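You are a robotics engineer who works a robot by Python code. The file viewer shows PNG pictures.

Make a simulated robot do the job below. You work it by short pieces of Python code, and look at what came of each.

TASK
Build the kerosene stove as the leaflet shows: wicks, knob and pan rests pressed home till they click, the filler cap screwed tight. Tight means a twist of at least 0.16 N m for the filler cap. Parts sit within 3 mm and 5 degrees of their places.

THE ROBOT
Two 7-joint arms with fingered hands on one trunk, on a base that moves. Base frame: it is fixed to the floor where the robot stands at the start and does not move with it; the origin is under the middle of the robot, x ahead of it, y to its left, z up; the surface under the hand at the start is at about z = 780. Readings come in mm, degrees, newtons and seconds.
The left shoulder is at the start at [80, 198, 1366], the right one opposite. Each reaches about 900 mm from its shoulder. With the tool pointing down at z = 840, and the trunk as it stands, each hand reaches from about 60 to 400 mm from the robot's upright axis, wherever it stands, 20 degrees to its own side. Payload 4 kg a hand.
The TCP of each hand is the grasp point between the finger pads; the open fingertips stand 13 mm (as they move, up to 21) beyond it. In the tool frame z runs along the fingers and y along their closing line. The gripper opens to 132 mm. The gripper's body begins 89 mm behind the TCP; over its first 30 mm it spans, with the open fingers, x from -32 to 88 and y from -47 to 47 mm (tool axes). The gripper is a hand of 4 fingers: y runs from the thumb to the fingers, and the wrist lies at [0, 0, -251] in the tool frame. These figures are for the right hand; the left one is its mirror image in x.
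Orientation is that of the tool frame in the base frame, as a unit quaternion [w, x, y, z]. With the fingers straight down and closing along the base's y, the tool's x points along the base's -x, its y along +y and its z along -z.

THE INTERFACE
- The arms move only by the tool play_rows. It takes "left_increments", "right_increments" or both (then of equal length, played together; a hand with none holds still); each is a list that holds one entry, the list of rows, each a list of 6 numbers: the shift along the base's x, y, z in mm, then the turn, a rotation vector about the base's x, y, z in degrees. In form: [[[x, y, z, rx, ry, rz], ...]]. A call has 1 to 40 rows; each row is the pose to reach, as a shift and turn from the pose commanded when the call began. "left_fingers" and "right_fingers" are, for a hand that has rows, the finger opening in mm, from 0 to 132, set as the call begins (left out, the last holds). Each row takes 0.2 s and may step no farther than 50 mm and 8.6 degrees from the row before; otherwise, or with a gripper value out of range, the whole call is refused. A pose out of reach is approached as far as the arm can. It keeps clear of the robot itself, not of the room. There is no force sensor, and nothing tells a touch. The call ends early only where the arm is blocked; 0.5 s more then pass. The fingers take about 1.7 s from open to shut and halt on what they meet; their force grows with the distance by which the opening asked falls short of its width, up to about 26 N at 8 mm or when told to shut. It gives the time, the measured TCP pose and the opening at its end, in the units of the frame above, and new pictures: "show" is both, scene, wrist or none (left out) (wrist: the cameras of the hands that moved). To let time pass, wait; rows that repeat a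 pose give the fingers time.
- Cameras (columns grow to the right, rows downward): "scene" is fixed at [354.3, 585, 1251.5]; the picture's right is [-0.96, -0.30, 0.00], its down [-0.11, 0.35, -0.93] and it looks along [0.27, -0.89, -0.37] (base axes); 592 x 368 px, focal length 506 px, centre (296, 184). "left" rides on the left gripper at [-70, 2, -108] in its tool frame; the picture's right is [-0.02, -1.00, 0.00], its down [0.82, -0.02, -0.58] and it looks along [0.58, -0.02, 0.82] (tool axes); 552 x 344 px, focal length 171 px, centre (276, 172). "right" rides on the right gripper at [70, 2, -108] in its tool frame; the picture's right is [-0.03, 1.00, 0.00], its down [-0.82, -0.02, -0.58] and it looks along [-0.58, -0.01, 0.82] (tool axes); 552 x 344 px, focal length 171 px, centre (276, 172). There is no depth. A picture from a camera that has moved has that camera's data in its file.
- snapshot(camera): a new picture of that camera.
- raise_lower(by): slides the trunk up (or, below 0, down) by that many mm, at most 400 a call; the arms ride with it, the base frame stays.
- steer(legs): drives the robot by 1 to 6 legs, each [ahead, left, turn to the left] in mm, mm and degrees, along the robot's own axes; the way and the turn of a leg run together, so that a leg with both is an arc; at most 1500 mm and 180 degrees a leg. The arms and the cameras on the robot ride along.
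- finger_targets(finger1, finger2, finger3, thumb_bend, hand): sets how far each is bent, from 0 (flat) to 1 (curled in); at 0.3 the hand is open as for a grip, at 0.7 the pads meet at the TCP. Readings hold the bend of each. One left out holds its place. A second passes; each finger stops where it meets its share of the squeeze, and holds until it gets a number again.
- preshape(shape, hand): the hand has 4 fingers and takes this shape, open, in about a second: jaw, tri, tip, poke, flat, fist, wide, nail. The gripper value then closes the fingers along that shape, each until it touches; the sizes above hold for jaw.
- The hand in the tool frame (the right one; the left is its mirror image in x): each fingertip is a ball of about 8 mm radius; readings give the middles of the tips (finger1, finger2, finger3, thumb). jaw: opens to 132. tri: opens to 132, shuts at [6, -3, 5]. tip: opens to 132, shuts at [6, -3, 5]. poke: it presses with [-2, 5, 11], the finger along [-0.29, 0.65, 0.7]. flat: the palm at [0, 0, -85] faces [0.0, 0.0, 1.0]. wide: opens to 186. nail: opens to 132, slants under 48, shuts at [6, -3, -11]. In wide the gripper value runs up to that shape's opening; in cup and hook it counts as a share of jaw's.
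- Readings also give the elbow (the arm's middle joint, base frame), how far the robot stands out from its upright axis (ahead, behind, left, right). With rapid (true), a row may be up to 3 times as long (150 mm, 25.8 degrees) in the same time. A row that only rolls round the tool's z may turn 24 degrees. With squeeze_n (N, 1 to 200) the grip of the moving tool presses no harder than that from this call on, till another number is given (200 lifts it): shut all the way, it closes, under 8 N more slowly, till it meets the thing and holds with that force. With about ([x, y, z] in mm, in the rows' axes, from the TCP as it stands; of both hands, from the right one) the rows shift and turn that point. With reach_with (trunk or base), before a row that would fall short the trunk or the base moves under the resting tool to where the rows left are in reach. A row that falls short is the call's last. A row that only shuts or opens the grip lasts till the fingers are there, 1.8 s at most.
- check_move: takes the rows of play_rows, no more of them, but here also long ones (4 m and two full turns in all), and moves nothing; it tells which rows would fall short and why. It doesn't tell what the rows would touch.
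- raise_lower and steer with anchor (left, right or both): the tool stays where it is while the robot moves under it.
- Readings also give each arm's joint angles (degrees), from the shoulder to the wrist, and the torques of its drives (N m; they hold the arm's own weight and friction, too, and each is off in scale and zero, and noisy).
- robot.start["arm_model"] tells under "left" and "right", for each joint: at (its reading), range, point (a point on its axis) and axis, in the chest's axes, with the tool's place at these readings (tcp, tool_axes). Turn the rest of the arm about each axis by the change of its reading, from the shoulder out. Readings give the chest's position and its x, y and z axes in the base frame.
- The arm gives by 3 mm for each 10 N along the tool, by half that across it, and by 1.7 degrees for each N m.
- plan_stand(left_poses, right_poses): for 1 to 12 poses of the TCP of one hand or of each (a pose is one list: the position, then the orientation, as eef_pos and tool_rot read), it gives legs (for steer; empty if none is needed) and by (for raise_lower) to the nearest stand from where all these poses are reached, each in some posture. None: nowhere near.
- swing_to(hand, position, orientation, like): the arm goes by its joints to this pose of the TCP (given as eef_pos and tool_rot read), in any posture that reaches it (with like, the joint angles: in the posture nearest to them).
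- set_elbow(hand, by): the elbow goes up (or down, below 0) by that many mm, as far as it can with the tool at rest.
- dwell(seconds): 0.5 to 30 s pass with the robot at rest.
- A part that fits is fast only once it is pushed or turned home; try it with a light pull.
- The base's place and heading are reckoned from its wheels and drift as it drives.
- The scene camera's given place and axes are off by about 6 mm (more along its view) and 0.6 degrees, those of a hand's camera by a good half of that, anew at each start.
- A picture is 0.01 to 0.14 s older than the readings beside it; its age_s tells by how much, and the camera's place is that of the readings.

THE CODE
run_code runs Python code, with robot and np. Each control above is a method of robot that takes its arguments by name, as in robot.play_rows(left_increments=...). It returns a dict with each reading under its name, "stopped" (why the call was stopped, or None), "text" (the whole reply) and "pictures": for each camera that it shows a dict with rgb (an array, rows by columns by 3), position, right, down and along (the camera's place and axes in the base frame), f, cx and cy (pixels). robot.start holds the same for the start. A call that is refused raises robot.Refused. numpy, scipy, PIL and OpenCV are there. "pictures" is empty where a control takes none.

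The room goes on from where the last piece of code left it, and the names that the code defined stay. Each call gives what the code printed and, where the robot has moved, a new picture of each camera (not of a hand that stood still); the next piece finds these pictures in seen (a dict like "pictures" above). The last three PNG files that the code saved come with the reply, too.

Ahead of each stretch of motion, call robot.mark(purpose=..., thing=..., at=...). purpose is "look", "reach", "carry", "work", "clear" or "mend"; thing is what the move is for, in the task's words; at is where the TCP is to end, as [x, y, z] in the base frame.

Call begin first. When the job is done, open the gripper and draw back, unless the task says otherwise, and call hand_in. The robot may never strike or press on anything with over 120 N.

Request:
begin()

```text
The code runs in /workdir/runs/start0.
time: 0.0
left_eef_pos: [453.7, -75.7, 1006.1]
left_tool_rot: [0.0, 0.0, 1.0, 0.001]
left_gripper_width: 131.7
left_shape: jaw
left_bend: [0.3, 0.3, 0.3, 0.3]
left_fingertips: [[-18.3, 73.9, 5.3], [17.9, 73.8, 6.0], [17.2, -74.3, 4.2], [-17.9, -74.1, 4.5]]
left_joint angles: [-36.2, 3.3, 57.5, 57.2, 106.3, 163.3, -127.5]
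left_joint torques: [0.67, 14.23, 11.58, 6.56, 0.15, -0.03, 0.05]
left_elbow: [219.9, 94.2, 1150.2]
right_eef_pos: [303.0, -435.0, 1005.9]
right_tool_rot: [0.001, 0.0, 1.0, 0.001]
right_gripper_width: 131.7
right_shape: jaw
right_bend: [0.3, 0.3, 0.3, 0.3]
right_fingertips: [[18.8, 74.3, 4.7], [-17.7, 73.4, 4.8], [-18.3, -73.8, 4.8], [17.8, -73.8, 5.3]]
right_joint angles: [46.8, -40.1, 86.1, 72.1, 105.9, 163.9, -31.0]
right_joint torques: [0.1, 3.52, 15.61, 4.94, -0.11, -0.33, 0.04]
right_elbow: [105.1, -224.0, 1148.2]
trunk travel left (down, up): [-775.0, 65.0]
robot x, y, heading: [0.3, 1.1, 0.2]
stands out: [548.0, 275.0, 291.0, 518.0]
chest position: [2.5, -1.1, 1366.2]
chest axes: [[1.0, 0.0, -0.0015], [0.0, 1.0, 0.0012], [0.0015, -0.0012, 1.0]]
at 0 s; pictures: scene, right, left
```

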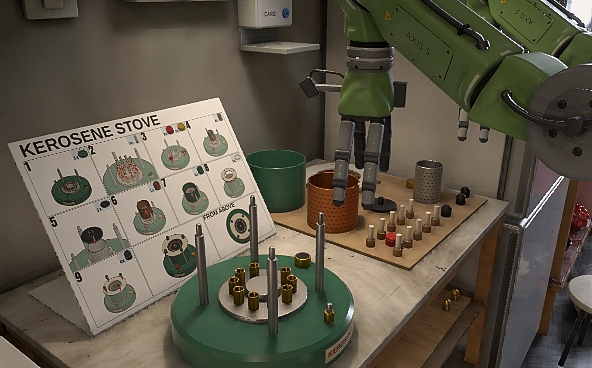

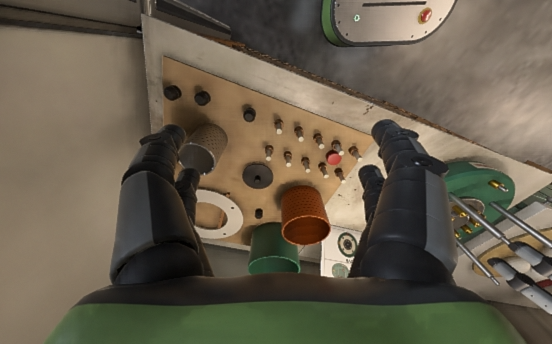

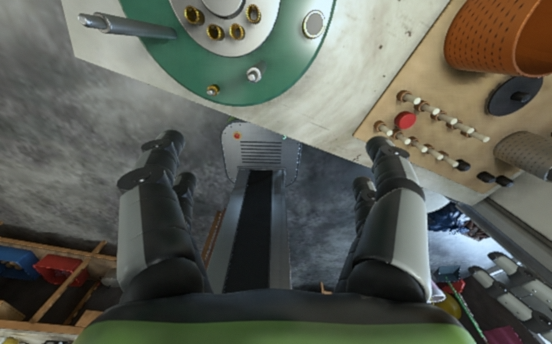

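```python
from PIL import Image
import cv2, json
print(robot.start.keys())
P=robot.start['pictures']
for k,v in P.items():
    print(k,{a:b for a,b in v.items() if a!='rgb'}, v['rgb'].shape)
def up(rgb,box,s,name):
    im=Image.fromarray(rgb).crop(box)
    im=im.resize((int(im.width*s),int(im.height*s)),Image.LANCZOS)
    im.save(name)
up(P['scene']['rgb'],(0,85,290,345),5,'leaf.png')
up(P['scene']['rgb'],(230,130,510,290),5,'tray.png')
up(P['right']['rgb'],(130,30,400,290),5,'trayr.png')
print(json.dumps(robot.start['arm_model']))
```

```text
dict_keys(['stopped', 'text', 'time', 'left_eef_pos', 'left_tool_rot', 'left_gripper_width', 'left_shape', 'left_bend', 'left_fingertips', 'left_joint angles', 'left_joint torques', 'left_elbow', 'right_eef_pos', 'right_tool_rot', 'right_gripper_width', 'right_shape', 'right_bend', 'right_fingertips', 'right_joint angles', 'right_joint torques', 'right_elbow', 'trunk travel left (down, up)', 'robot x, y, heading', 'stands out', 'chest position', 'chest axes', 'pictures', 'arm_model'])
scene {'position': array([ 354.3,  585. , 1251.5]), 'right': array([-0.9555, -0.2951,  0.    ]), 'down': array([-0.1086,  0.3515, -0.9299]), 'along': array([ 0.2744, -0.8884, -0.3679]), 'f': 505.5, 'cx': 296.0, 'cy': 184.0, 'age_s': 0.041} (368, 592, 3)
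right {'position': array([ 233.5, -433.4, 1111.5]), 'right': array([ 2.610e-02,  9.997e-01, -2.000e-04]), 'down': array([ 0.817 , -0.0212,  0.5761]), 'along': array([ 0.5759, -0.0151, -0.8173]), 'f': 171.2, 'cx': 276.0, 'cy': 172.0, 'age_s': 0.044} (344, 552, 3)
left {'position': array([ 521.5,  -75.4, 1114.2]), 'right': array([ 0.0257, -0.9997, -0.0014]), 'down': array([-0.8161, -0.0218,  0.5774]), 'along': array([-0.5772, -0.0137, -0.8165]), 'f': 171.2, 'cx': 276.0, 'cy': 172.0, 'age_s': 0.036} (344, 552, 3)
{"left": {"at": [-36.21, 3.29, 57.47, 57.19, 106.33, 163.31, -127.47], "range": [[-107.0, 107.0], [-66.0, 124.0], [-26.0, 95.0], [2.0, 147.0], [-164.0, 164.0], [-164.0, 164.0], [-172.0, 172.0]], "point": [[77.8, 199.2, 100.1], [77.9, 199.1, 0.0], [85.9, 193.2, -167.6], [218.4, 96.2, -217.9], [301.6, 35.3, -203.8], [449.4, -72.9, -106.2], [449.5, -73.0, -176.2]], "axis": [[-0.0015, 0.0012, 1.0], [-0.5908, -0.8068, 0.0], [-0.5908, -0.8068, 0.0], [-0.5908, -0.8068, 0.0], [-0.712, 0.5213, -0.4704], [-0.5276, 0.6882, 0.498], [-0.0023, 0.0014, 1.0]], "slides": [false, false, false, false, false, false, false], "tcp": [449.9, -73.2, -357.5], "tool_axes": [[-1.0, 0.0004, -0.0023], [0.0004, 1.0, -0.0014], [0.0023, -0.0014, -1.0]]}, "right": {"at": [46.83, -40.12, 86.08, 72.15, 105.86, 163.87, -30.98], "range": [[-107.0, 107.0], [-66.0, 124.0], [-26.0, 95.0], [2.0, 147.0], [-164.0, 164.0], [-164.0, 164.0], [-172.0, 172.0]], "point": [[77.8, -195.8, 100.5], [77.9, -195.9, 0.5], [4.1, -117.2, -128.1], [103.9, -223.6, -218.7], [174.5, -298.7, -204.3], [299.5, -432.1, -106.2], [299.7, -432.2, -176.2]], "axis": [[0.0015, -0.0012, -1.0], [-0.7293, -0.6842, -0.0003], [-0.7293, -0.6842, -0.0003], [-0.7293, -0.6842, -0.0003], [0.6028, -0.6427, 0.4728], [0.7437, -0.4466, -0.4974], [0.0027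, -0.0016, -1.0]], "slides": [false, false, false, false, false, false, false], "tcp": [300.2, -432.5, -357.5], "tool_axes": [[-1.0, 0.0002, -0.0027], [0.0002, 1.0, -0.0016], [0.0027, -0.0016, -1.0]]}}
at 0 s; pictures: leaf.png, tray.png, trayr.png
```

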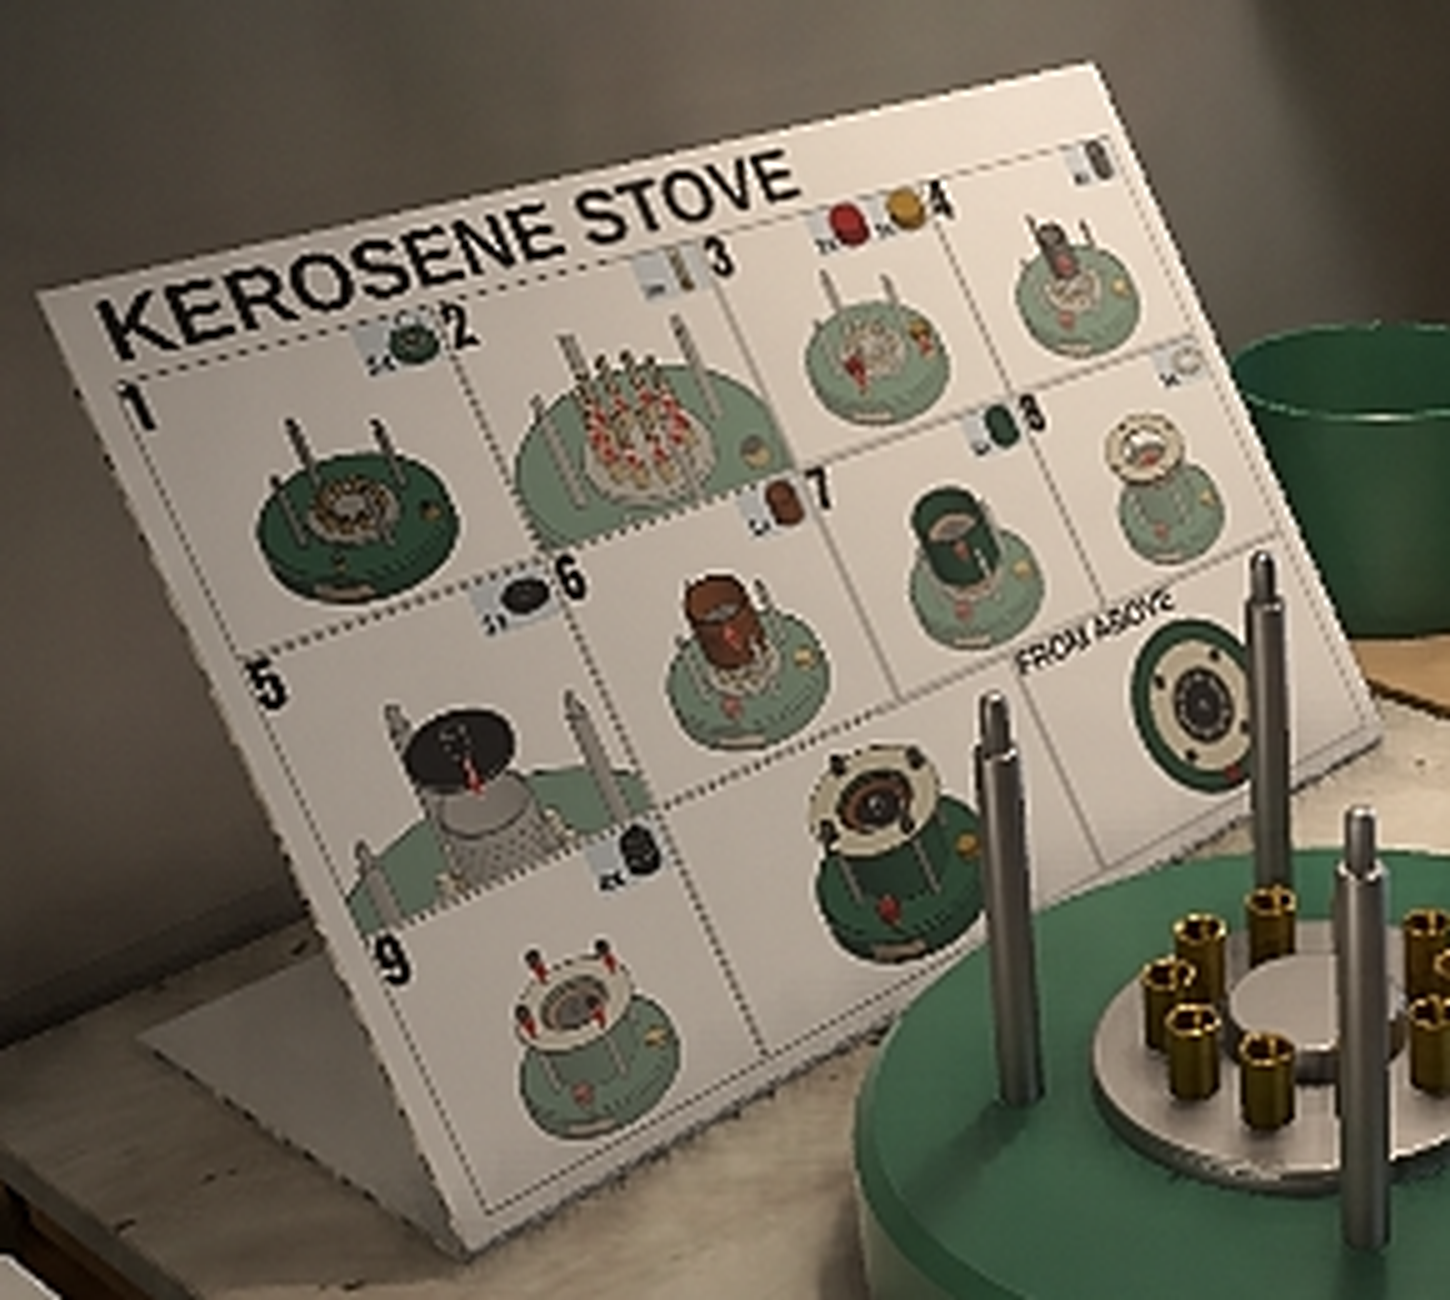

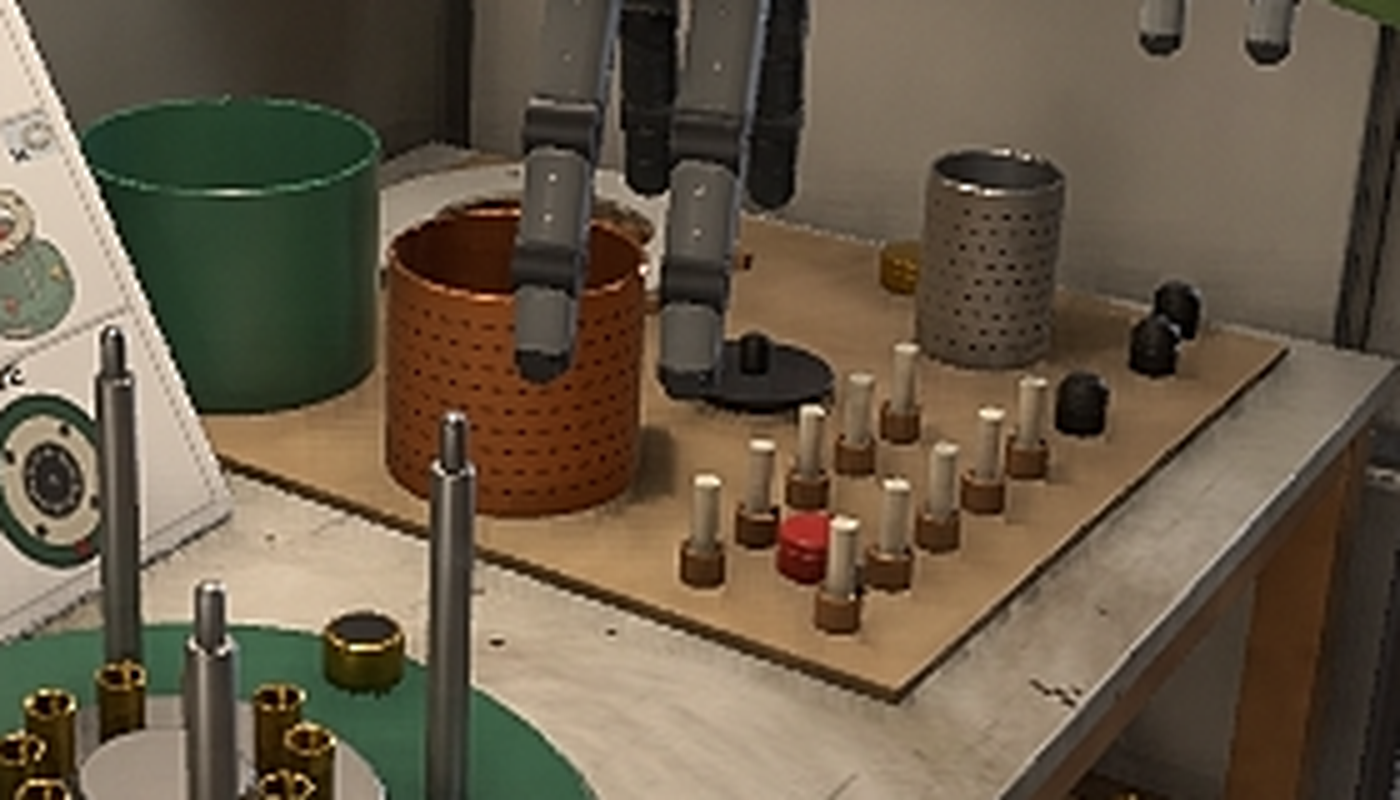

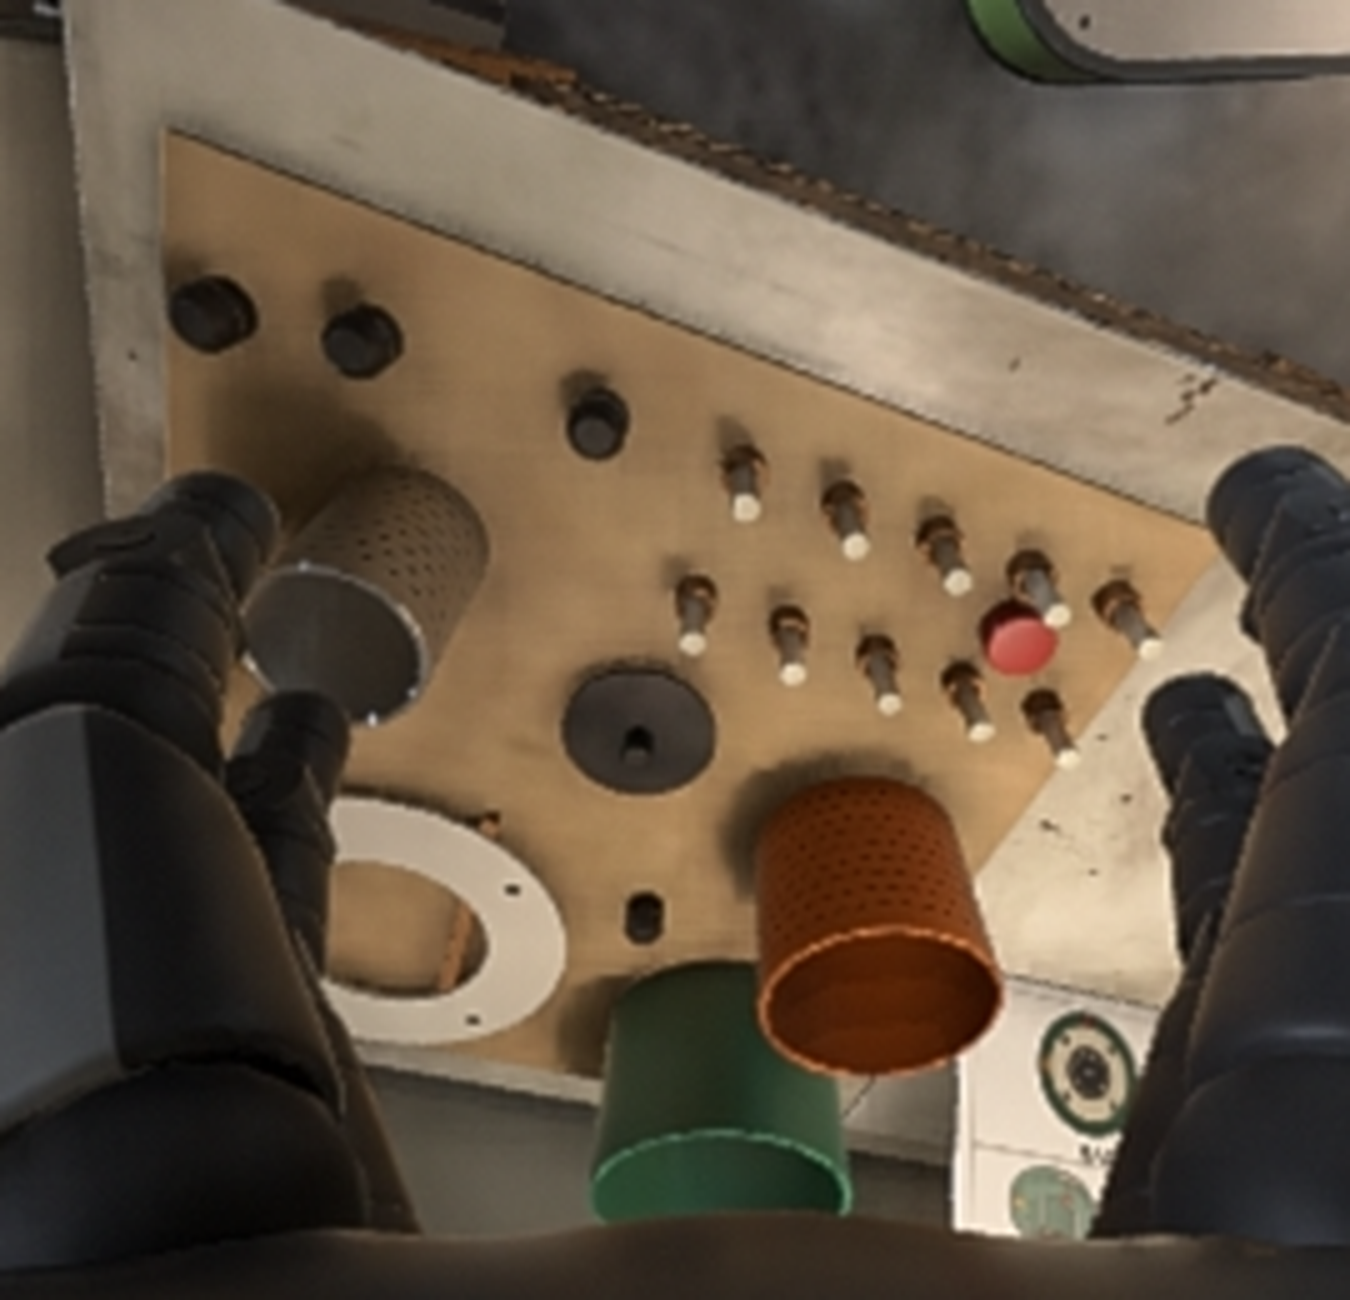

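```python
def snap(cam,n=6):
    ims=[]
    for i in range(n):
        r=robot.snapshot(camera=cam)
        p=r['pictures'][cam]; ims.append(p['rgb'].astype(float))
    p=dict(p); p['rgb']=np.clip(np.mean(ims,0),0,255).astype(np.uint8); p['sd']=np.std(ims,0).mean()
    return p
S0=snap('scene'); L0=snap('left'); R0=snap('right')
print(S0['sd'],L0['sd'],R0['sd'])
print({a:b for a,b in S0.items() if a!='rgb'})
print({a:b for a,b in L0.items() if a!='rgb'})
up(S0['rgb'],(160,185,370,368),7,'stove.png')
up(L0['rgb'],(60,0,360,130),5,'stovel.png')
up(L0['rgb'],(340,0,552,220),6,'trayl.png')
```

```text
0.6617075332463065 4.0845951458968095 3.443215386232431
{'position': array([ 354.3,  585. , 1251.5]), 'right': array([-0.9555, -0.2951,  0.    ]), 'down': array([-0.1086,  0.3515, -0.9299]), 'along': array([ 0.2744, -0.8884, -0.3679]), 'f': 505.5, 'cx': 296.0, 'cy': 184.0, 'age_s': 0.041, 'sd': np.float64(0.6617075332463065)}
{'position': array([ 521.5,  -75.4, 1114.2]), 'right': array([ 0.0257, -0.9997, -0.0014]), 'down': array([-0.8161, -0.0218,  0.5774]), 'along': array([-0.5772, -0.0137, -0.8165]), 'f': 171.2, 'cx': 276.0, 'cy': 172.0, 'age_s': 0.036, 'sd': np.float64(4.0845951458968095)}
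at 0 s; pictures: stove.png, stovel.png, trayl.png
```

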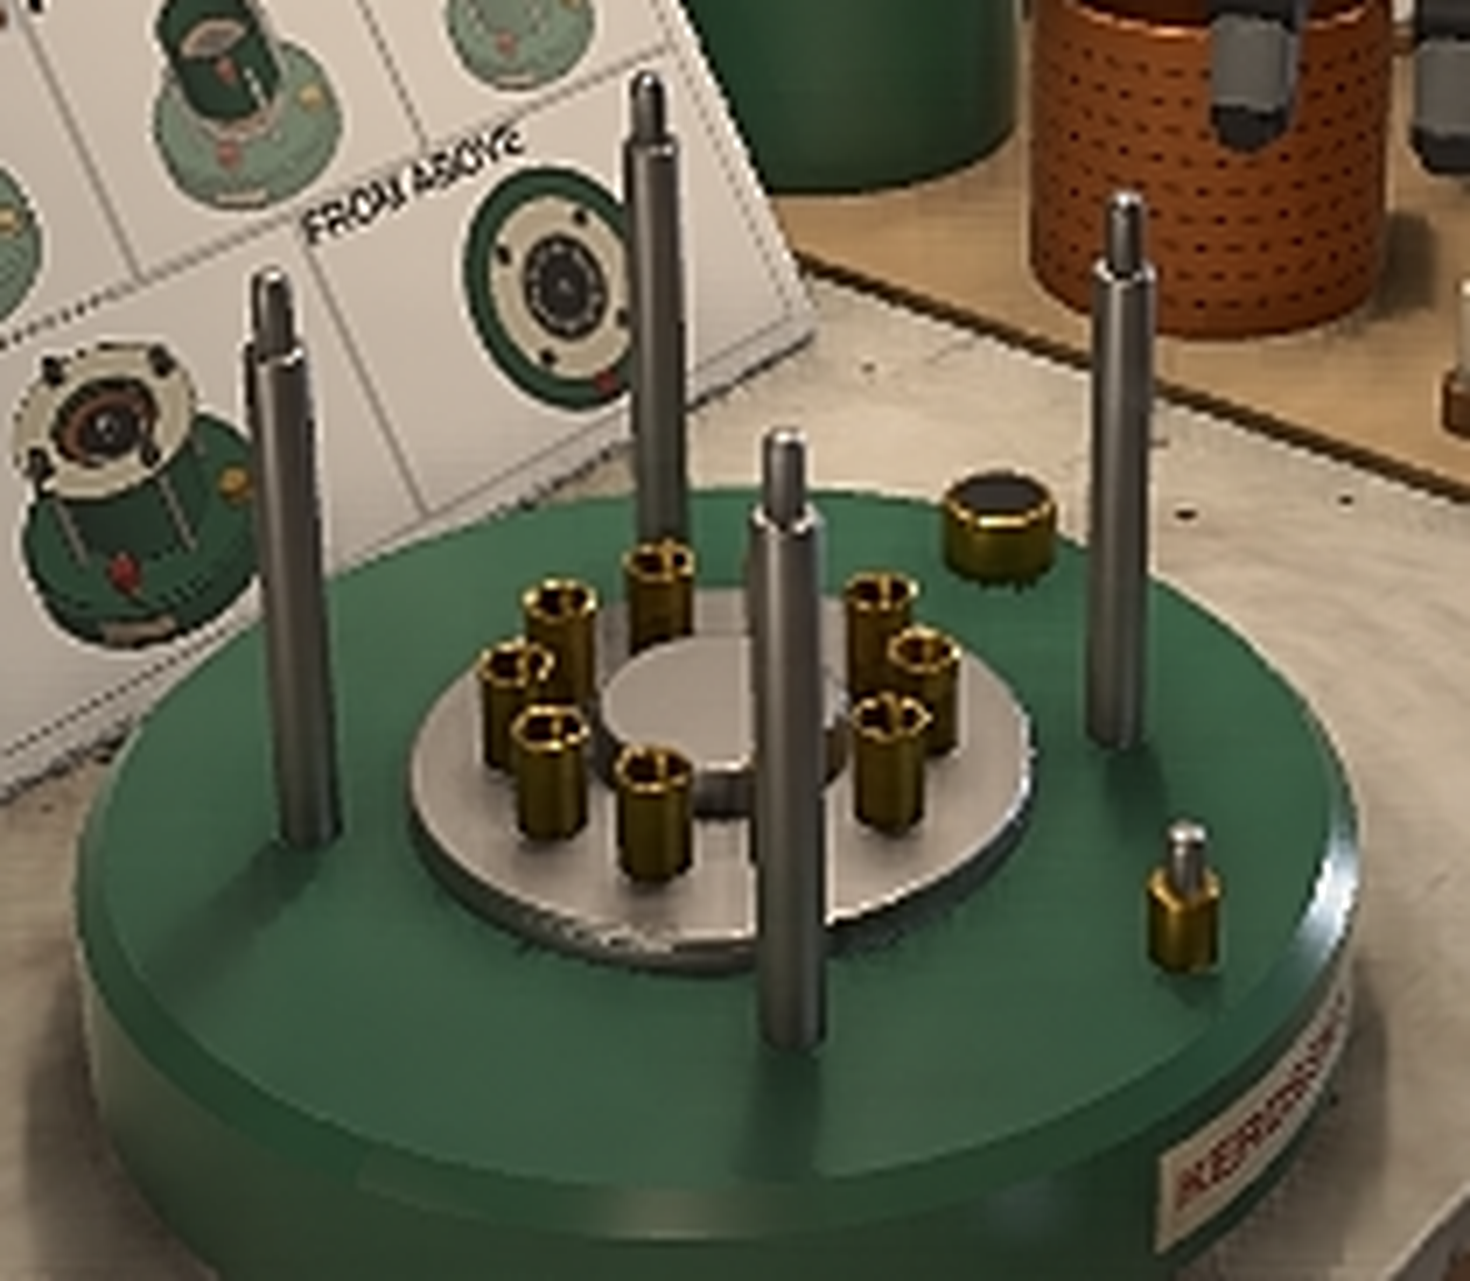

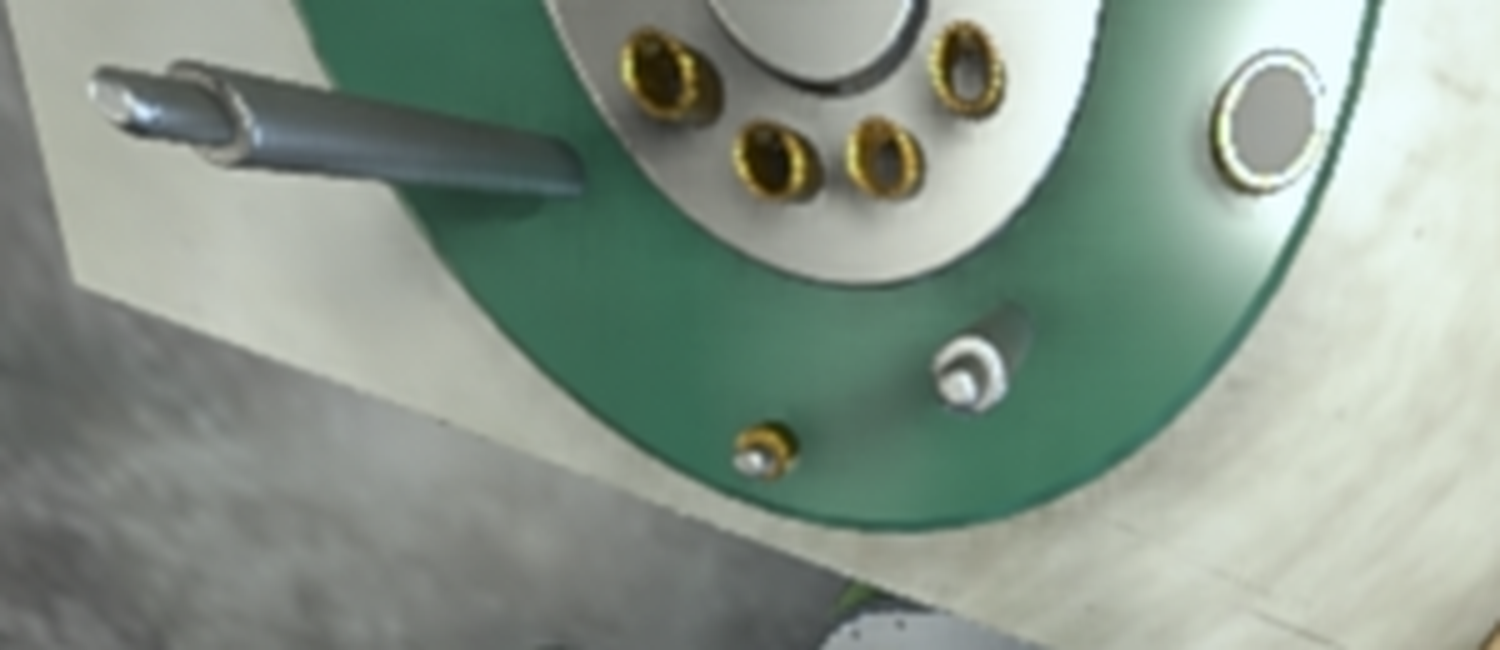

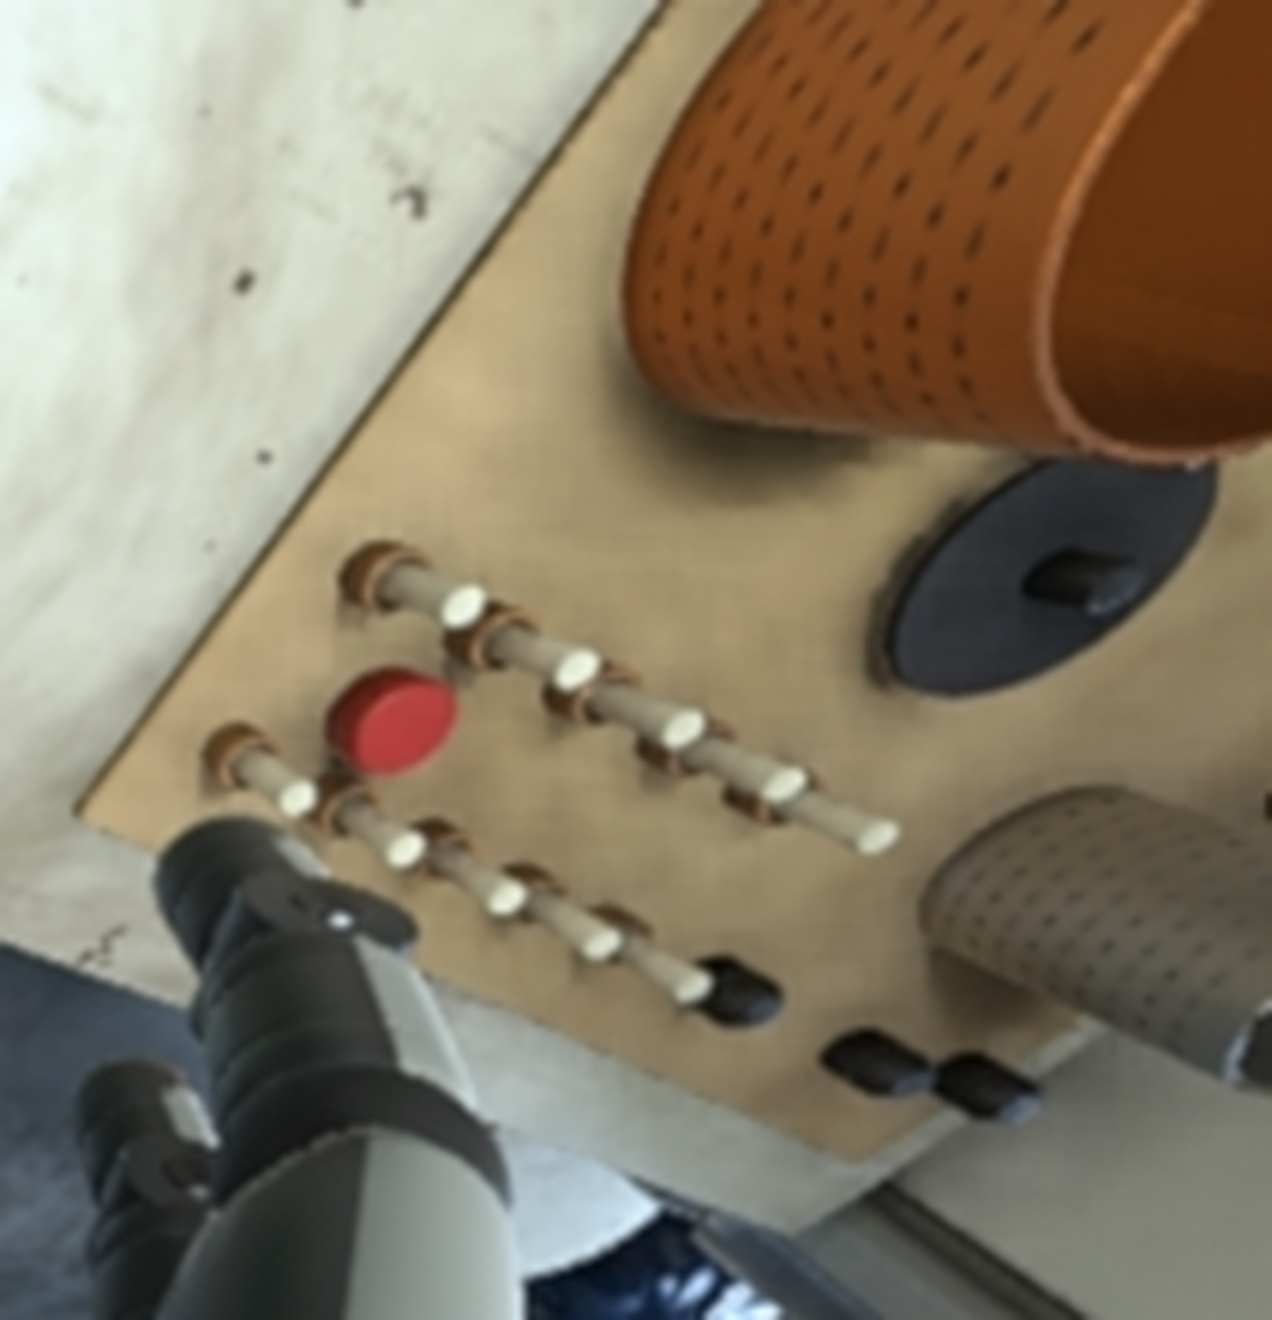

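```python
from scipy.spatial.transform import Rotation as Rot
from scipy.optimize import least_squares
def ray(p,u,v):
    d=p['along']+p['right']*(u-p['cx'])/p['f']+p['down']*(v-p['cy'])/p['f']
    return np.array(p['position'],float), d/np.linalg.norm(d)
def onz(p,u,v,z):
    o,d=ray(p,u,v); return o+d*(z-o[2])/d[2]
def proj(p,X):
    X=np.asarray(X,float)-p['position']
    z=X@p['along']
    return np.stack([p['cx']+p['f']*(X@p['right'])/z,p['cy']+p['f']*(X@p['down'])/z],-1)
def tri(obs):
    A=np.zeros((3,3));b=np.zeros(3)
    for p,u,v in obs:
        o,d=ray(p,u,v);M=np.eye(3)-np.outer(d,d);A+=M;b+=M@o
    X=np.linalg.solve(A,b)
    return X,[np.round(proj(p,X)-[u,v],1).tolist() for p,u,v in obs]
np.set_printoptions(precision=1,suppress=True)
src=np.float32([[37/5,85+292/5],[1093/5,85+63/5],[1380/5,85+738/5],[468/5,85+1255/5]])-0.5
W,H=1600,1250
M=cv2.getPerspectiveTransform(src,np.float32([[0,0],[W,0],[W,H],[0,H]]))
Image.fromarray(cv2.warpPerspective(S0['rgb'],M,(W,H),flags=cv2.INTER_CUBIC)).save('leafr.png')
def S_(x,y): return (S0,160+x/7,185+y/7)
def T_(x,y): return (S0,230+x/5,130+y/5)
def L_(x,y): return (L0,60+x/5,y/5)
def L2(x,y): return (L0,340+x/6,y/6)
def R_(x,y): return (R0,130+x/5,30+y/5)
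pts={'post_a':[S_(785,432),L_(108,95)],'post_b':[S_(1126,197),L_(958,385)],'stem':[S_(1186,826),L_(750,461)],'neck':[S_(1000,494),L_(1274,118)],
't1':[S_(654,768),None],
't_3':[S_(890,715),L_(770,160)],'t_4':[S_(924,651),L_(882,158)],'t_5':[S_(880,592),L_(964,68)],
'wA1':[T_(706,482),L2(464,605),R_(1068,757)],'wA5':[T_(906,348),L2(877,835),R_(692,644)],'wB1':[T_(845,523),L2(296,797),R_(1150,647)],'wB5':[T_(1033,382),L2(692,987),R_(746,508)],
'knob':[T_(810,527),L2(402,724),R_(1022,646)],'boardc':[T_(896,697),L2(78,810)],'boardc2':[T_(1287,347),L2(858,1160),R_(163,130)]}
for k,o in pts.items():
    if None in o: continue
    print(k,*tri(o))
```

```text
post_a [540.7  67.3 949.8] [[3.2, 0.9], [-6.1, -7.7]]
post_b [508.3 -53.3 947.9] [[4.0, -0.2], [-2.2, -7.6]]
stem [476.3  18.8 850.3] [[3.9, -0.2], [-1.6, -4.0]]
neck [ 555.4 -121.4  833.1] [[3.0, 0.3], [-0.3, -5.2]]
t_3 [542.8   0.9 850.3] [[3.4, 0.5], [-1.9, -5.2]]
t_4 [544.  -25.8 849.3] [[3.3, 0.5], [-1.5, -5.2]]
t_5 [560.6 -46.3 848.5] [[3.2, 0.6], [-1.3, -5.7]]
wA1 [ 467.6 -295.7  822.4] [[3.7, -2.3], [-3.5, -4.0], [-0.9, 0.7]]
wA5 [ 406.7 -453.2  822.2] [[3.2, -2.4], [-2.9, -4.0], [-0.1, 0.6]]
wB1 [ 412.9 -274.4  822.9] [[3.6, -2.0], [-2.4, -3.3], [-0.8, 0.9]]
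wB5 [ 351.9 -431.2  822.7] [[3.5, -2.4], [-2.6, -3.7], [-0.2, 1.2]]
knob [ 427.8 -314.9  797.9] [[4.1, -1.4], [-2.2, -3.4], [-0.7, 1.4]]
boardc [ 387.5 -237.4  773.7] [[3.3, -1.7], [-0.9, -3.1]]
boardc2 [ 237.8 -617.   777.1] [[3.2, -2.3], [-2.0, -2.7], [0.7, 2.1]]
at 0 s; pictures: leafr.png
```

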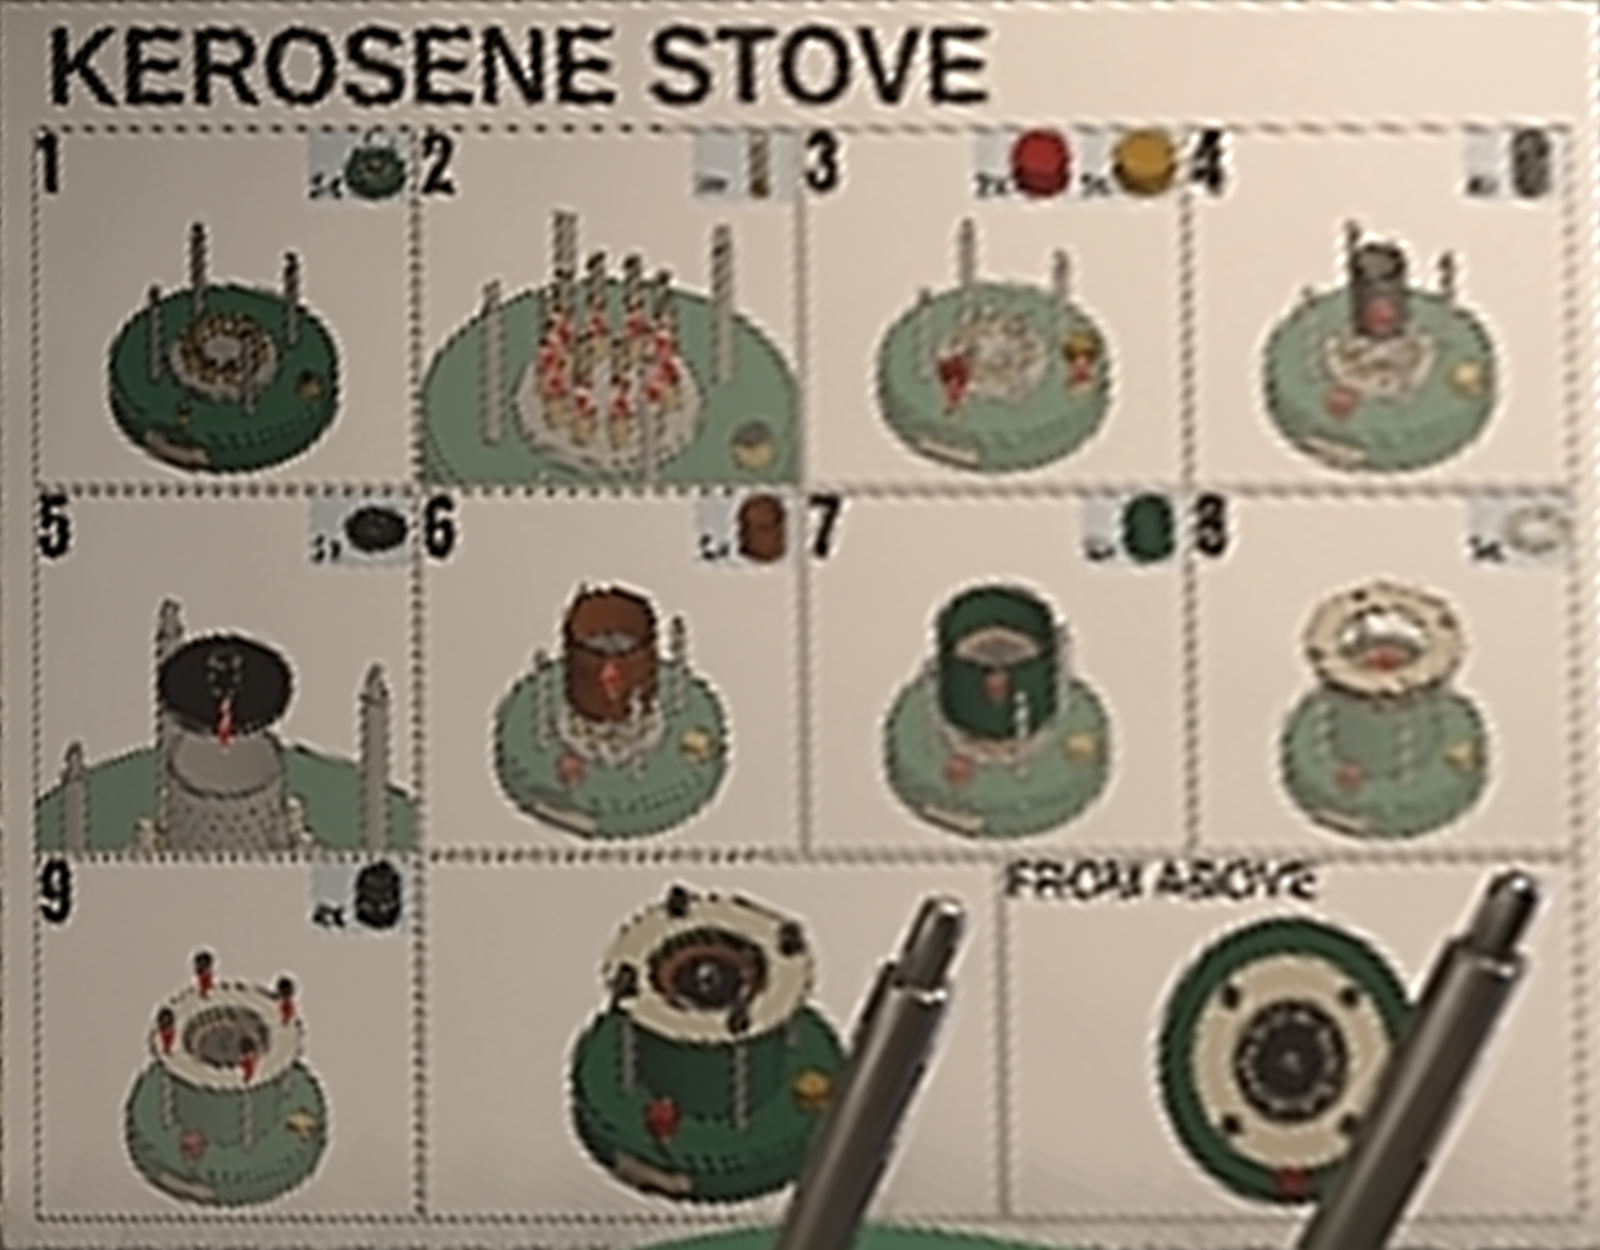

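```python
for nm,(x,y),z in [('ring',(400,925),790),('rest4',(644,912),795),('green top',(722,1182),875),('copper top',(880,1000),865),('grey top',(335,645),860),('disc',(638,732),785),('rest1',(210,313),795),('rest2',(358,342),795),('rest3',(597,428),795)]:
    print(nm,onz(*R_(x,y),z))
print('cap',onz(*T_(905,270),785))
for nm,xy in [('pa',(785,432)),('pb',(1126,197)),('pc',(647,75)),('pd',(270,274))]:
    print(nm,onz(*S_(*xy),949))
for nm,xy in [('leaf bl',(468/5,85+1255/5)),('leaf br',(1380/5,85+738/5))]:
    print(nm,onz(S0,*xy,776))
q=[0,0,1,0]
print(robot.plan_stand(right_poses=[[410,-275,812]+q,[350,-430,812]+q,[630,-10,862]+q,[585,40,862]+q,[585,-8,1080]+q,[660,30,955]+q,[500,-620,785]+q,[280,-590,790]+q,[600,-420,860]+q]))
```

```text
ring [ 602.1 -627.4  790. ]
rest4 [ 589.4 -489.4  795. ]
green top [ 719.2 -450.5  875. ]
copper top [ 573.1 -372.8  865. ]
grey top [ 380.1 -572.1  860. ]
disc [ 475.2 -483.5  785. ]
rest1 [ 286.4 -612.2  795. ]
rest2 [ 296.9 -564.3  795. ]
rest3 [ 328.6 -484.8  795. ]
cap [ 426.6 -626.6  785. ]
pa [545.9  64.9 949. ]
pb [513.  -48.4 949. ]
pc [629.5 -79.  949. ]
pd [662.4  34.7 949. ]
leaf bl [812.8  97.  776. ]
leaf br [ 668.1 -291.5  776. ]
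{'stopped': None, 'text': 'legs: [[0.0, -150.0, 0.0], [0.0, 0.0, 30.0]]\nby: -100.0', 'legs': [[0.0, -150.0, 0.0], [0.0, 0.0, 30.0]], 'by': -100.0, 'pictures': {}}
at 0 s; pictures: scene
```

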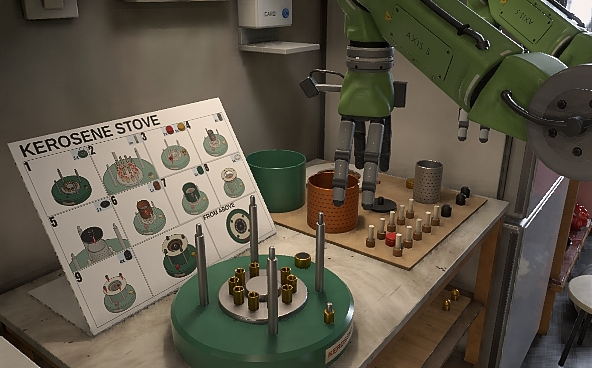

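```python
AM=robot.start['arm_model']
def fk(hand,q,chest=(2.5,-1.1,1366.2),full=False):
    m=AM[hand]; R=np.eye(3); t=np.zeros(3); P=[]
    for i in range(7):
        a=np.array(m['axis'][i]);p=np.array(m['point'][i])
        P.append(R@p+t+chest)
        Ri=Rot.from_rotvec(a/np.linalg.norm(a)*np.radians(q[i]-m['at'][i])).as_matrix()
        t=t+R@(p-Ri@p); R=R@Ri
    pos=R@np.array(m['tcp'])+t+chest; Rt=R@np.array(m['tool_axes']).T
    return (pos,Rt,np.array(P)) if full else (pos,Rt)
def Rdown(yaw): return Rot.from_euler('z',yaw,degrees=True).as_matrix()@np.diag([-1.,1,-1])
def ik(hand,pos,R,cz,q0=None,w=0.02):
    m=AM[hand]; rg=np.array(m['range']); q0=np.array(m['at'] if q0 is None else q0,float)
    def f(q):
        p,Rt=fk(hand,q,(2.5,-1.1,cz))
        return np.r_[p-pos,Rot.from_matrix(Rt@R.T).as_rotvec()*300,w*(q-q0)]
    s=least_squares(f,np.clip(q0,rg[:,0]+2.1,rg[:,1]-2.1),bounds=(rg[:,0]+2,rg[:,1]-2))
    return s.x,np.linalg.norm(s.fun[:6])
T={'wB1':[412,-274,812],'tube_far':[630,-8,862],'tube_l':[587,36,862],'post_d':[662,35,955],'over':[587,-8,1080],'ring':[602,-627,790],'ringnear':[560,-580,790],'green':[719,-450,860],'greennear':[660,-425,860],'rest1':[286,-612,790],'rest4':[589,-489,790],'knob':[476,19,850]}
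for cz in [1366,1266,1216,1166,1116,1066,1016]:
    print(cz,{k:round(ik('right',np.array(v),Rdown(0),cz)[1]) for k,v in T.items()})
for k,v in T.items():
    q,e=ik('right',np.array(v),Rdown(0),1116); print(k,q,round(e), fk('right',q,(2.5,-1.1,1116),True)[2][[2,3,5]].round().tolist())
```

```text
1366 {'wB1': 0, 'tube_far': 0, 'tube_l': 0, 'post_d': 0, 'over': 0, 'ring': 84, 'ringnear': 39, 'green': 68, 'greennear': 21, 'rest1': 0, 'rest4': 19, 'knob': 0}
1266 {'wB1': 0, 'tube_far': 0, 'tube_l': 0, 'post_d': 0, 'over': 0, 'ring': 52, 'ringnear': 5, 'green': 45, 'greennear': 0, 'rest1': 0, 'rest4': 0, 'knob': 0}
1216 {'wB1': 0, 'tube_far': 0, 'tube_l': 0, 'post_d': 0, 'over': 15, 'ring': 40, 'ringnear': 0, 'green': 37, 'greennear': 0, 'rest1': 0, 'rest4': 0, 'knob': 0}
1166 {'wB1': 0, 'tube_far': 0, 'tube_l': 0, 'post_d': 0, 'over': 39, 'ring': 31, 'ringnear': 0, 'green': 33, 'greennear': 0, 'rest1': 0, 'rest4': 0, 'knob': 0}
1116 {'wB1': 28, 'tube_far': 0, 'tube_l': 0, 'post_d': 0, 'over': 45, 'ring': 26, 'ringnear': 0, 'green': 31, 'greennear': 0, 'rest1': 0, 'rest4': 0, 'knob': 1}
1066 {'wB1': 64, 'tube_far': 0, 'tube_l': 0, 'post_d': 0, 'over': 32, 'ring': 23, 'ringnear': 0, 'green': 32, 'greennear': 0, 'rest1': 0, 'rest4': 0, 'knob': 27}
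1016 {'wB1': 100, 'tube_far': 0, 'tube_l': 0, 'post_d': 6, 'over': 30, 'ring': 23, 'ringnear': 0, 'green': 36, 'greennear': 0, 'rest1': 11, 'rest4': 0, 'knob': 45}
wB1 [ 13.1 -39.4  93.   67.3 107.6 162.    4.5] 28 [[-23.0, -173.0, 987.0], [129.0, -209.0, 916.0], [402.0, -272.0, 1042.0]]
tube_far [-19.   46.7  32.   38.9 107.7 162.   36.6] 0 [[196.0, -157.0, 1002.0], [359.0, -102.0, 1004.0], [630.0, -8.0, 1113.0]]
tube_l [-24.7  36.6  48.7  32.3 107.7 162.   42.3] 0 [[172.0, -155.0, 982.0], [326.0, -84.0, 1004.0], [587.0, 36.0, 1113.0]]
post_d [-21.7  78.8   7.6  28.8 114.7 154.2  46.4] 0 [[233.0, -136.0, 1084.0], [391.0, -73.0, 1109.0], [662.0, 35.0, 1206.0]]
over [-20.4 122.  -18.2   4.  119.  149.2  49.3] 45 [[214.0, -147.0, 1206.0], [358.0, -93.0, 1281.0], [641.0, 12.0, 1340.0]]
ring [ 39.5  83.3 -12.   18.9 146.7 105.5  17.1] 26 [[209.0, -303.0, 1097.0], [341.0, -412.0, 1078.0], [576.0, -606.0, 1043.0]]
ringnear [ 38.6  54.7  18.7  29.8 133.2 129.7   4.6] 0 [[188.0, -283.0, 1020.0], [321.0, -390.0, 1006.0], [560.0, -580.0, 1041.0]]
green [ 21.6  89.3 -12.   18.9 142.9 113.1  31.3] 31 [[236.0, -259.0, 1115.0], [396.0, -322.0, 1113.0], [682.0, -435.0, 1111.0]]
greennear [ 21.5  63.6  15.9  29.1 126.3 139.6  14.8] 0 [[220.0, -252.0, 1042.0], [380.0, -315.0, 1047.0], [660.0, -425.0, 1111.0]]
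rest1 [ 63.7   1.1  72.3  43.4 109.8 159.5 -43.8] 0 [[82.0, -200.0, 949.0], [158.0, -353.0, 936.0], [286.0, -612.0, 1041.0]]
rest4 [ 29.9  43.1  29.2  36.4 126.4 139.6   6.5] 0 [[180.0, -254.0, 994.0], [328.0, -339.0, 978.0], [589.0, -489.0, 1041.0]]
knob [-28.6  -0.8  93.   25.4 107.7 162.   46.3] 1 [[79.0, -198.0, 949.0], [225.0, -119.0, 991.0], [477.0, 19.0, 1101.0]]
at 0 s; pictures: none, as the robot has not moved
```

```python
for cz in [1366,1266]:
  for k in ['wB1','tube_far','tube_l','post_d','over','knob','rest1']:
    q,e=ik('right',np.array(T[k]),Rdown(0),cz); print(cz,k,q,round(e), fk('right',q,(2.5,-1.1,cz),True)[2][[3]].round().tolist())
def q2R(q): return Rot.from_quat([q[1],q[2],q[3],q[0]]).as_matrix()
def R2q(R):
    x,y,z,w=Rot.from_matrix(R).as_quat(); return [w,x,y,z]
last=dict(robot.start)
def pose(hand,r=None):
    r=r or last
    return np.array(r[hand+'_eef_pos'],float), q2R(r[hand+'_tool_rot'])
cmd={h:[pose(h)[0],Rdown(0)] for h in ['left','right']}
from scipy.spatial.transform import Slerp
def path_rows(hand,wps,v=40.,w=7.5,blend=25.,n=None,ease=True,start=None):
    """wps: list of (pos,R). Rounded polyline, eased speed. v mm/row, w deg/row"""
    p0,R0=start or cmd[hand]
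    Ps=[np.array(p0,float)]+[np.array(a,float) for a,b in wps]
    Rs=[R0]
    for a,b in wps: Rs.append(Rs[-1] if b is None else b)
    cost=[max(np.linalg.norm(Ps[i+1]-Ps[i])/v,np.degrees(Rot.from_matrix(Rs[i+1]@Rs[i].T).magnitude())/w,1e-3) for i in range(len(wps))]
    s=np.r_[0,np.cumsum(cost)]
    sl=Slerp(s,Rot.from_matrix(np.array(Rs)))
    tot=s[-1]
    if n is None: n=max(1,int(np.ceil(tot+(1.5 if ease and tot>1 else 0))))
    a=min(0.5,1.5/n) if ease else 1e-6
    t=np.arange(1,n+1)/n
    u=np.where(t<a,t*t/(2*a),np.where(t>1-a,1-a-(1-t)**2/(2*a),t-a/2))/(1-a)*tot
    u=np.clip(u,0,tot); u[-1]=tot
    Pa=np.array(Ps); out=[]
    for x in u:
        hw=min(blend/v,x,tot-x)
        xs=x+np.linspace(-hw,hw,15)
        p=np.array([np.interp(xs,s,Pa[:,k]).mean() for k in range(3)])
        out.append((p,sl(x).as_matrix()))
    return out
def to_rows(hand,poses):
    p0,R0=cmd[hand]
    return [[round(float(x),3) for x in np.r_[p-p0,Rot.from_matrix(R@R0.T).as_rotvec(degrees=True)]] for p,R in poses]
def play(paths,fingers={},**kw):
    global last
    n=max(len(v) for v in paths.values()); args={}
    for h,ps in paths.items():
        ps=list(ps)+[ps[-1]]*(n-len(ps)); args[h+'_increments']=[to_rows(h,ps)]
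        if fingers.get(h) is not None: args[h+'_fingers']=fingers[h]
    r=robot.play_rows(**args,**kw); last=r
    for h,ps in paths.items():
        cmd[h]=[np.array(ps[-1][0]),ps[-1][1]]
        rep(h)
    if r['stopped']: print('STOPPED',r['stopped'])
    return r
def rep(h):
    p,R=pose(h)
    print(h,'t=%.1f'%last['time'],'pos',p,'err',np.round(p-cmd[h][0],2),'roterr',np.round(Rot.from_matrix(R@cmd[h][1].T).as_rotvec(degrees=True),2).tolist(),'w',last[h+'_gripper_width'])
def go(hand,wps,f=None,v=40.,w=7.5,blend=25.,n=None,ease=True,**kw):
    return play({hand:path_rows(hand,wps,v,w,blend,n,ease)},{hand:f},**kw)
views=[]
def view(cam,name,n=6):
    p=snap(cam,n); p['cam']=cam; p['name']=name
    if cam!='scene':
        p['tp'],p['tR']=pose(cam); p['tips']=np.array(last[cam+'_fingertips'])
    p['read']={k:v for k,v in last.items() if k not in('pictures','text','arm_model')}
    V[name]=p; return p
V={}
for c,nm in [('scene','S0'),('left','L0'),('right','R0')]: view(c,nm,12)
for c in ['L0','R0']:
    p=V[c]; print(p['tR'].T@(p['position']-p['tp']), np.round(p['tR'].T@np.c_[p['right'],p['down'],p['along']],4).T.tolist())
rows=to_rows('left',path_rows('left',[([535,20,1010],None),([400,230,1010],Rdown(90))]))
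print(robot.check_move(left_increments=[rows])['text'])
```

```text
1366 wB1 [ 13.  -24.2  48.4  70.3 141.3 116.1  38.2] 0 [[113.0, -205.0, 1075.0]]
1366 tube_far [-19.   47.8   7.4  27.4 149.5  99.5  78.5] 0 [[348.0, -105.0, 1188.0]]
1366 tube_l [-24.7  35.3  18.2  34.6 146.1 107.   80.7] 0 [[311.0, -91.0, 1159.0]]
1366 post_d [-21.8  70.4  -6.3  20.9 148.2 102.4  79.9] 0 [[382.0, -77.0, 1269.0]]
1366 over [-20.5  29.1  49.4  39.  107.7 162.   38.1] 0 [[318.0, -109.0, 1222.0]]
1366 knob [-28.7   2.2  38.6  57.1 138.6 121.1  77.2] 0 [[207.0, -129.0, 1095.0]]
1366 rest1 [ 63.7   7.4  34.9  43.3 147.6 103.5  -6.1] 0 [[152.0, -342.0, 1100.0]]
1266 wB1 [ 13.  -25.1  54.5  81.8 122.3 144.9  19.3] 0 [[122.0, -207.0, 986.0]]
1266 tube_far [-19.   40.3  22.6  37.4 136.3 124.9  65.2] 0 [[340.0, -108.0, 1094.0]]
1266 tube_l [-24.7  32.   28.5  43.7 132.1 131.5  66.8] 0 [[310.0, -92.0, 1073.0]]
1266 post_d [-21.8  62.7  10.6  29.2 134.1 128.4  65.8] 0 [[378.0, -78.0, 1176.0]]
1266 over [-20.5  38.7  69.3   9.5 107.7 162.   38.1] 0 [[318.0, -109.0, 1222.0]]
1266 knob [-28.7   4.5  41.   69.  116.  152.7  54.7] 0 [[220.0, -122.0, 1007.0]]
1266 rest1 [ 63.7   1.6  48.2  51.2 135.4 126.1 -18.2] 0 [[150.0, -337.0, 1018.0]]
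[ -67.8    0.5 -108.1] [[-0.0257, -0.9997, -0.0006], [0.8161, -0.0206, -0.5774], [0.5772, -0.0153, 0.8165]]
[  69.3    1.8 -105.7] [[-0.0261, 0.9997, 0.0023], [-0.8182, -0.02, -0.5745], [-0.5743, -0.0167, 0.8184]]
every row is in reach
left fingertips at the last pose, as now bent (base frame): [[324.0, 249.0, 1006.0], [324.0, 213.0, 1006.0], [472.0, 213.0, 1006.0], [472.0, 249.0, 1006.0]]
at 0 s; pictures: scene
```

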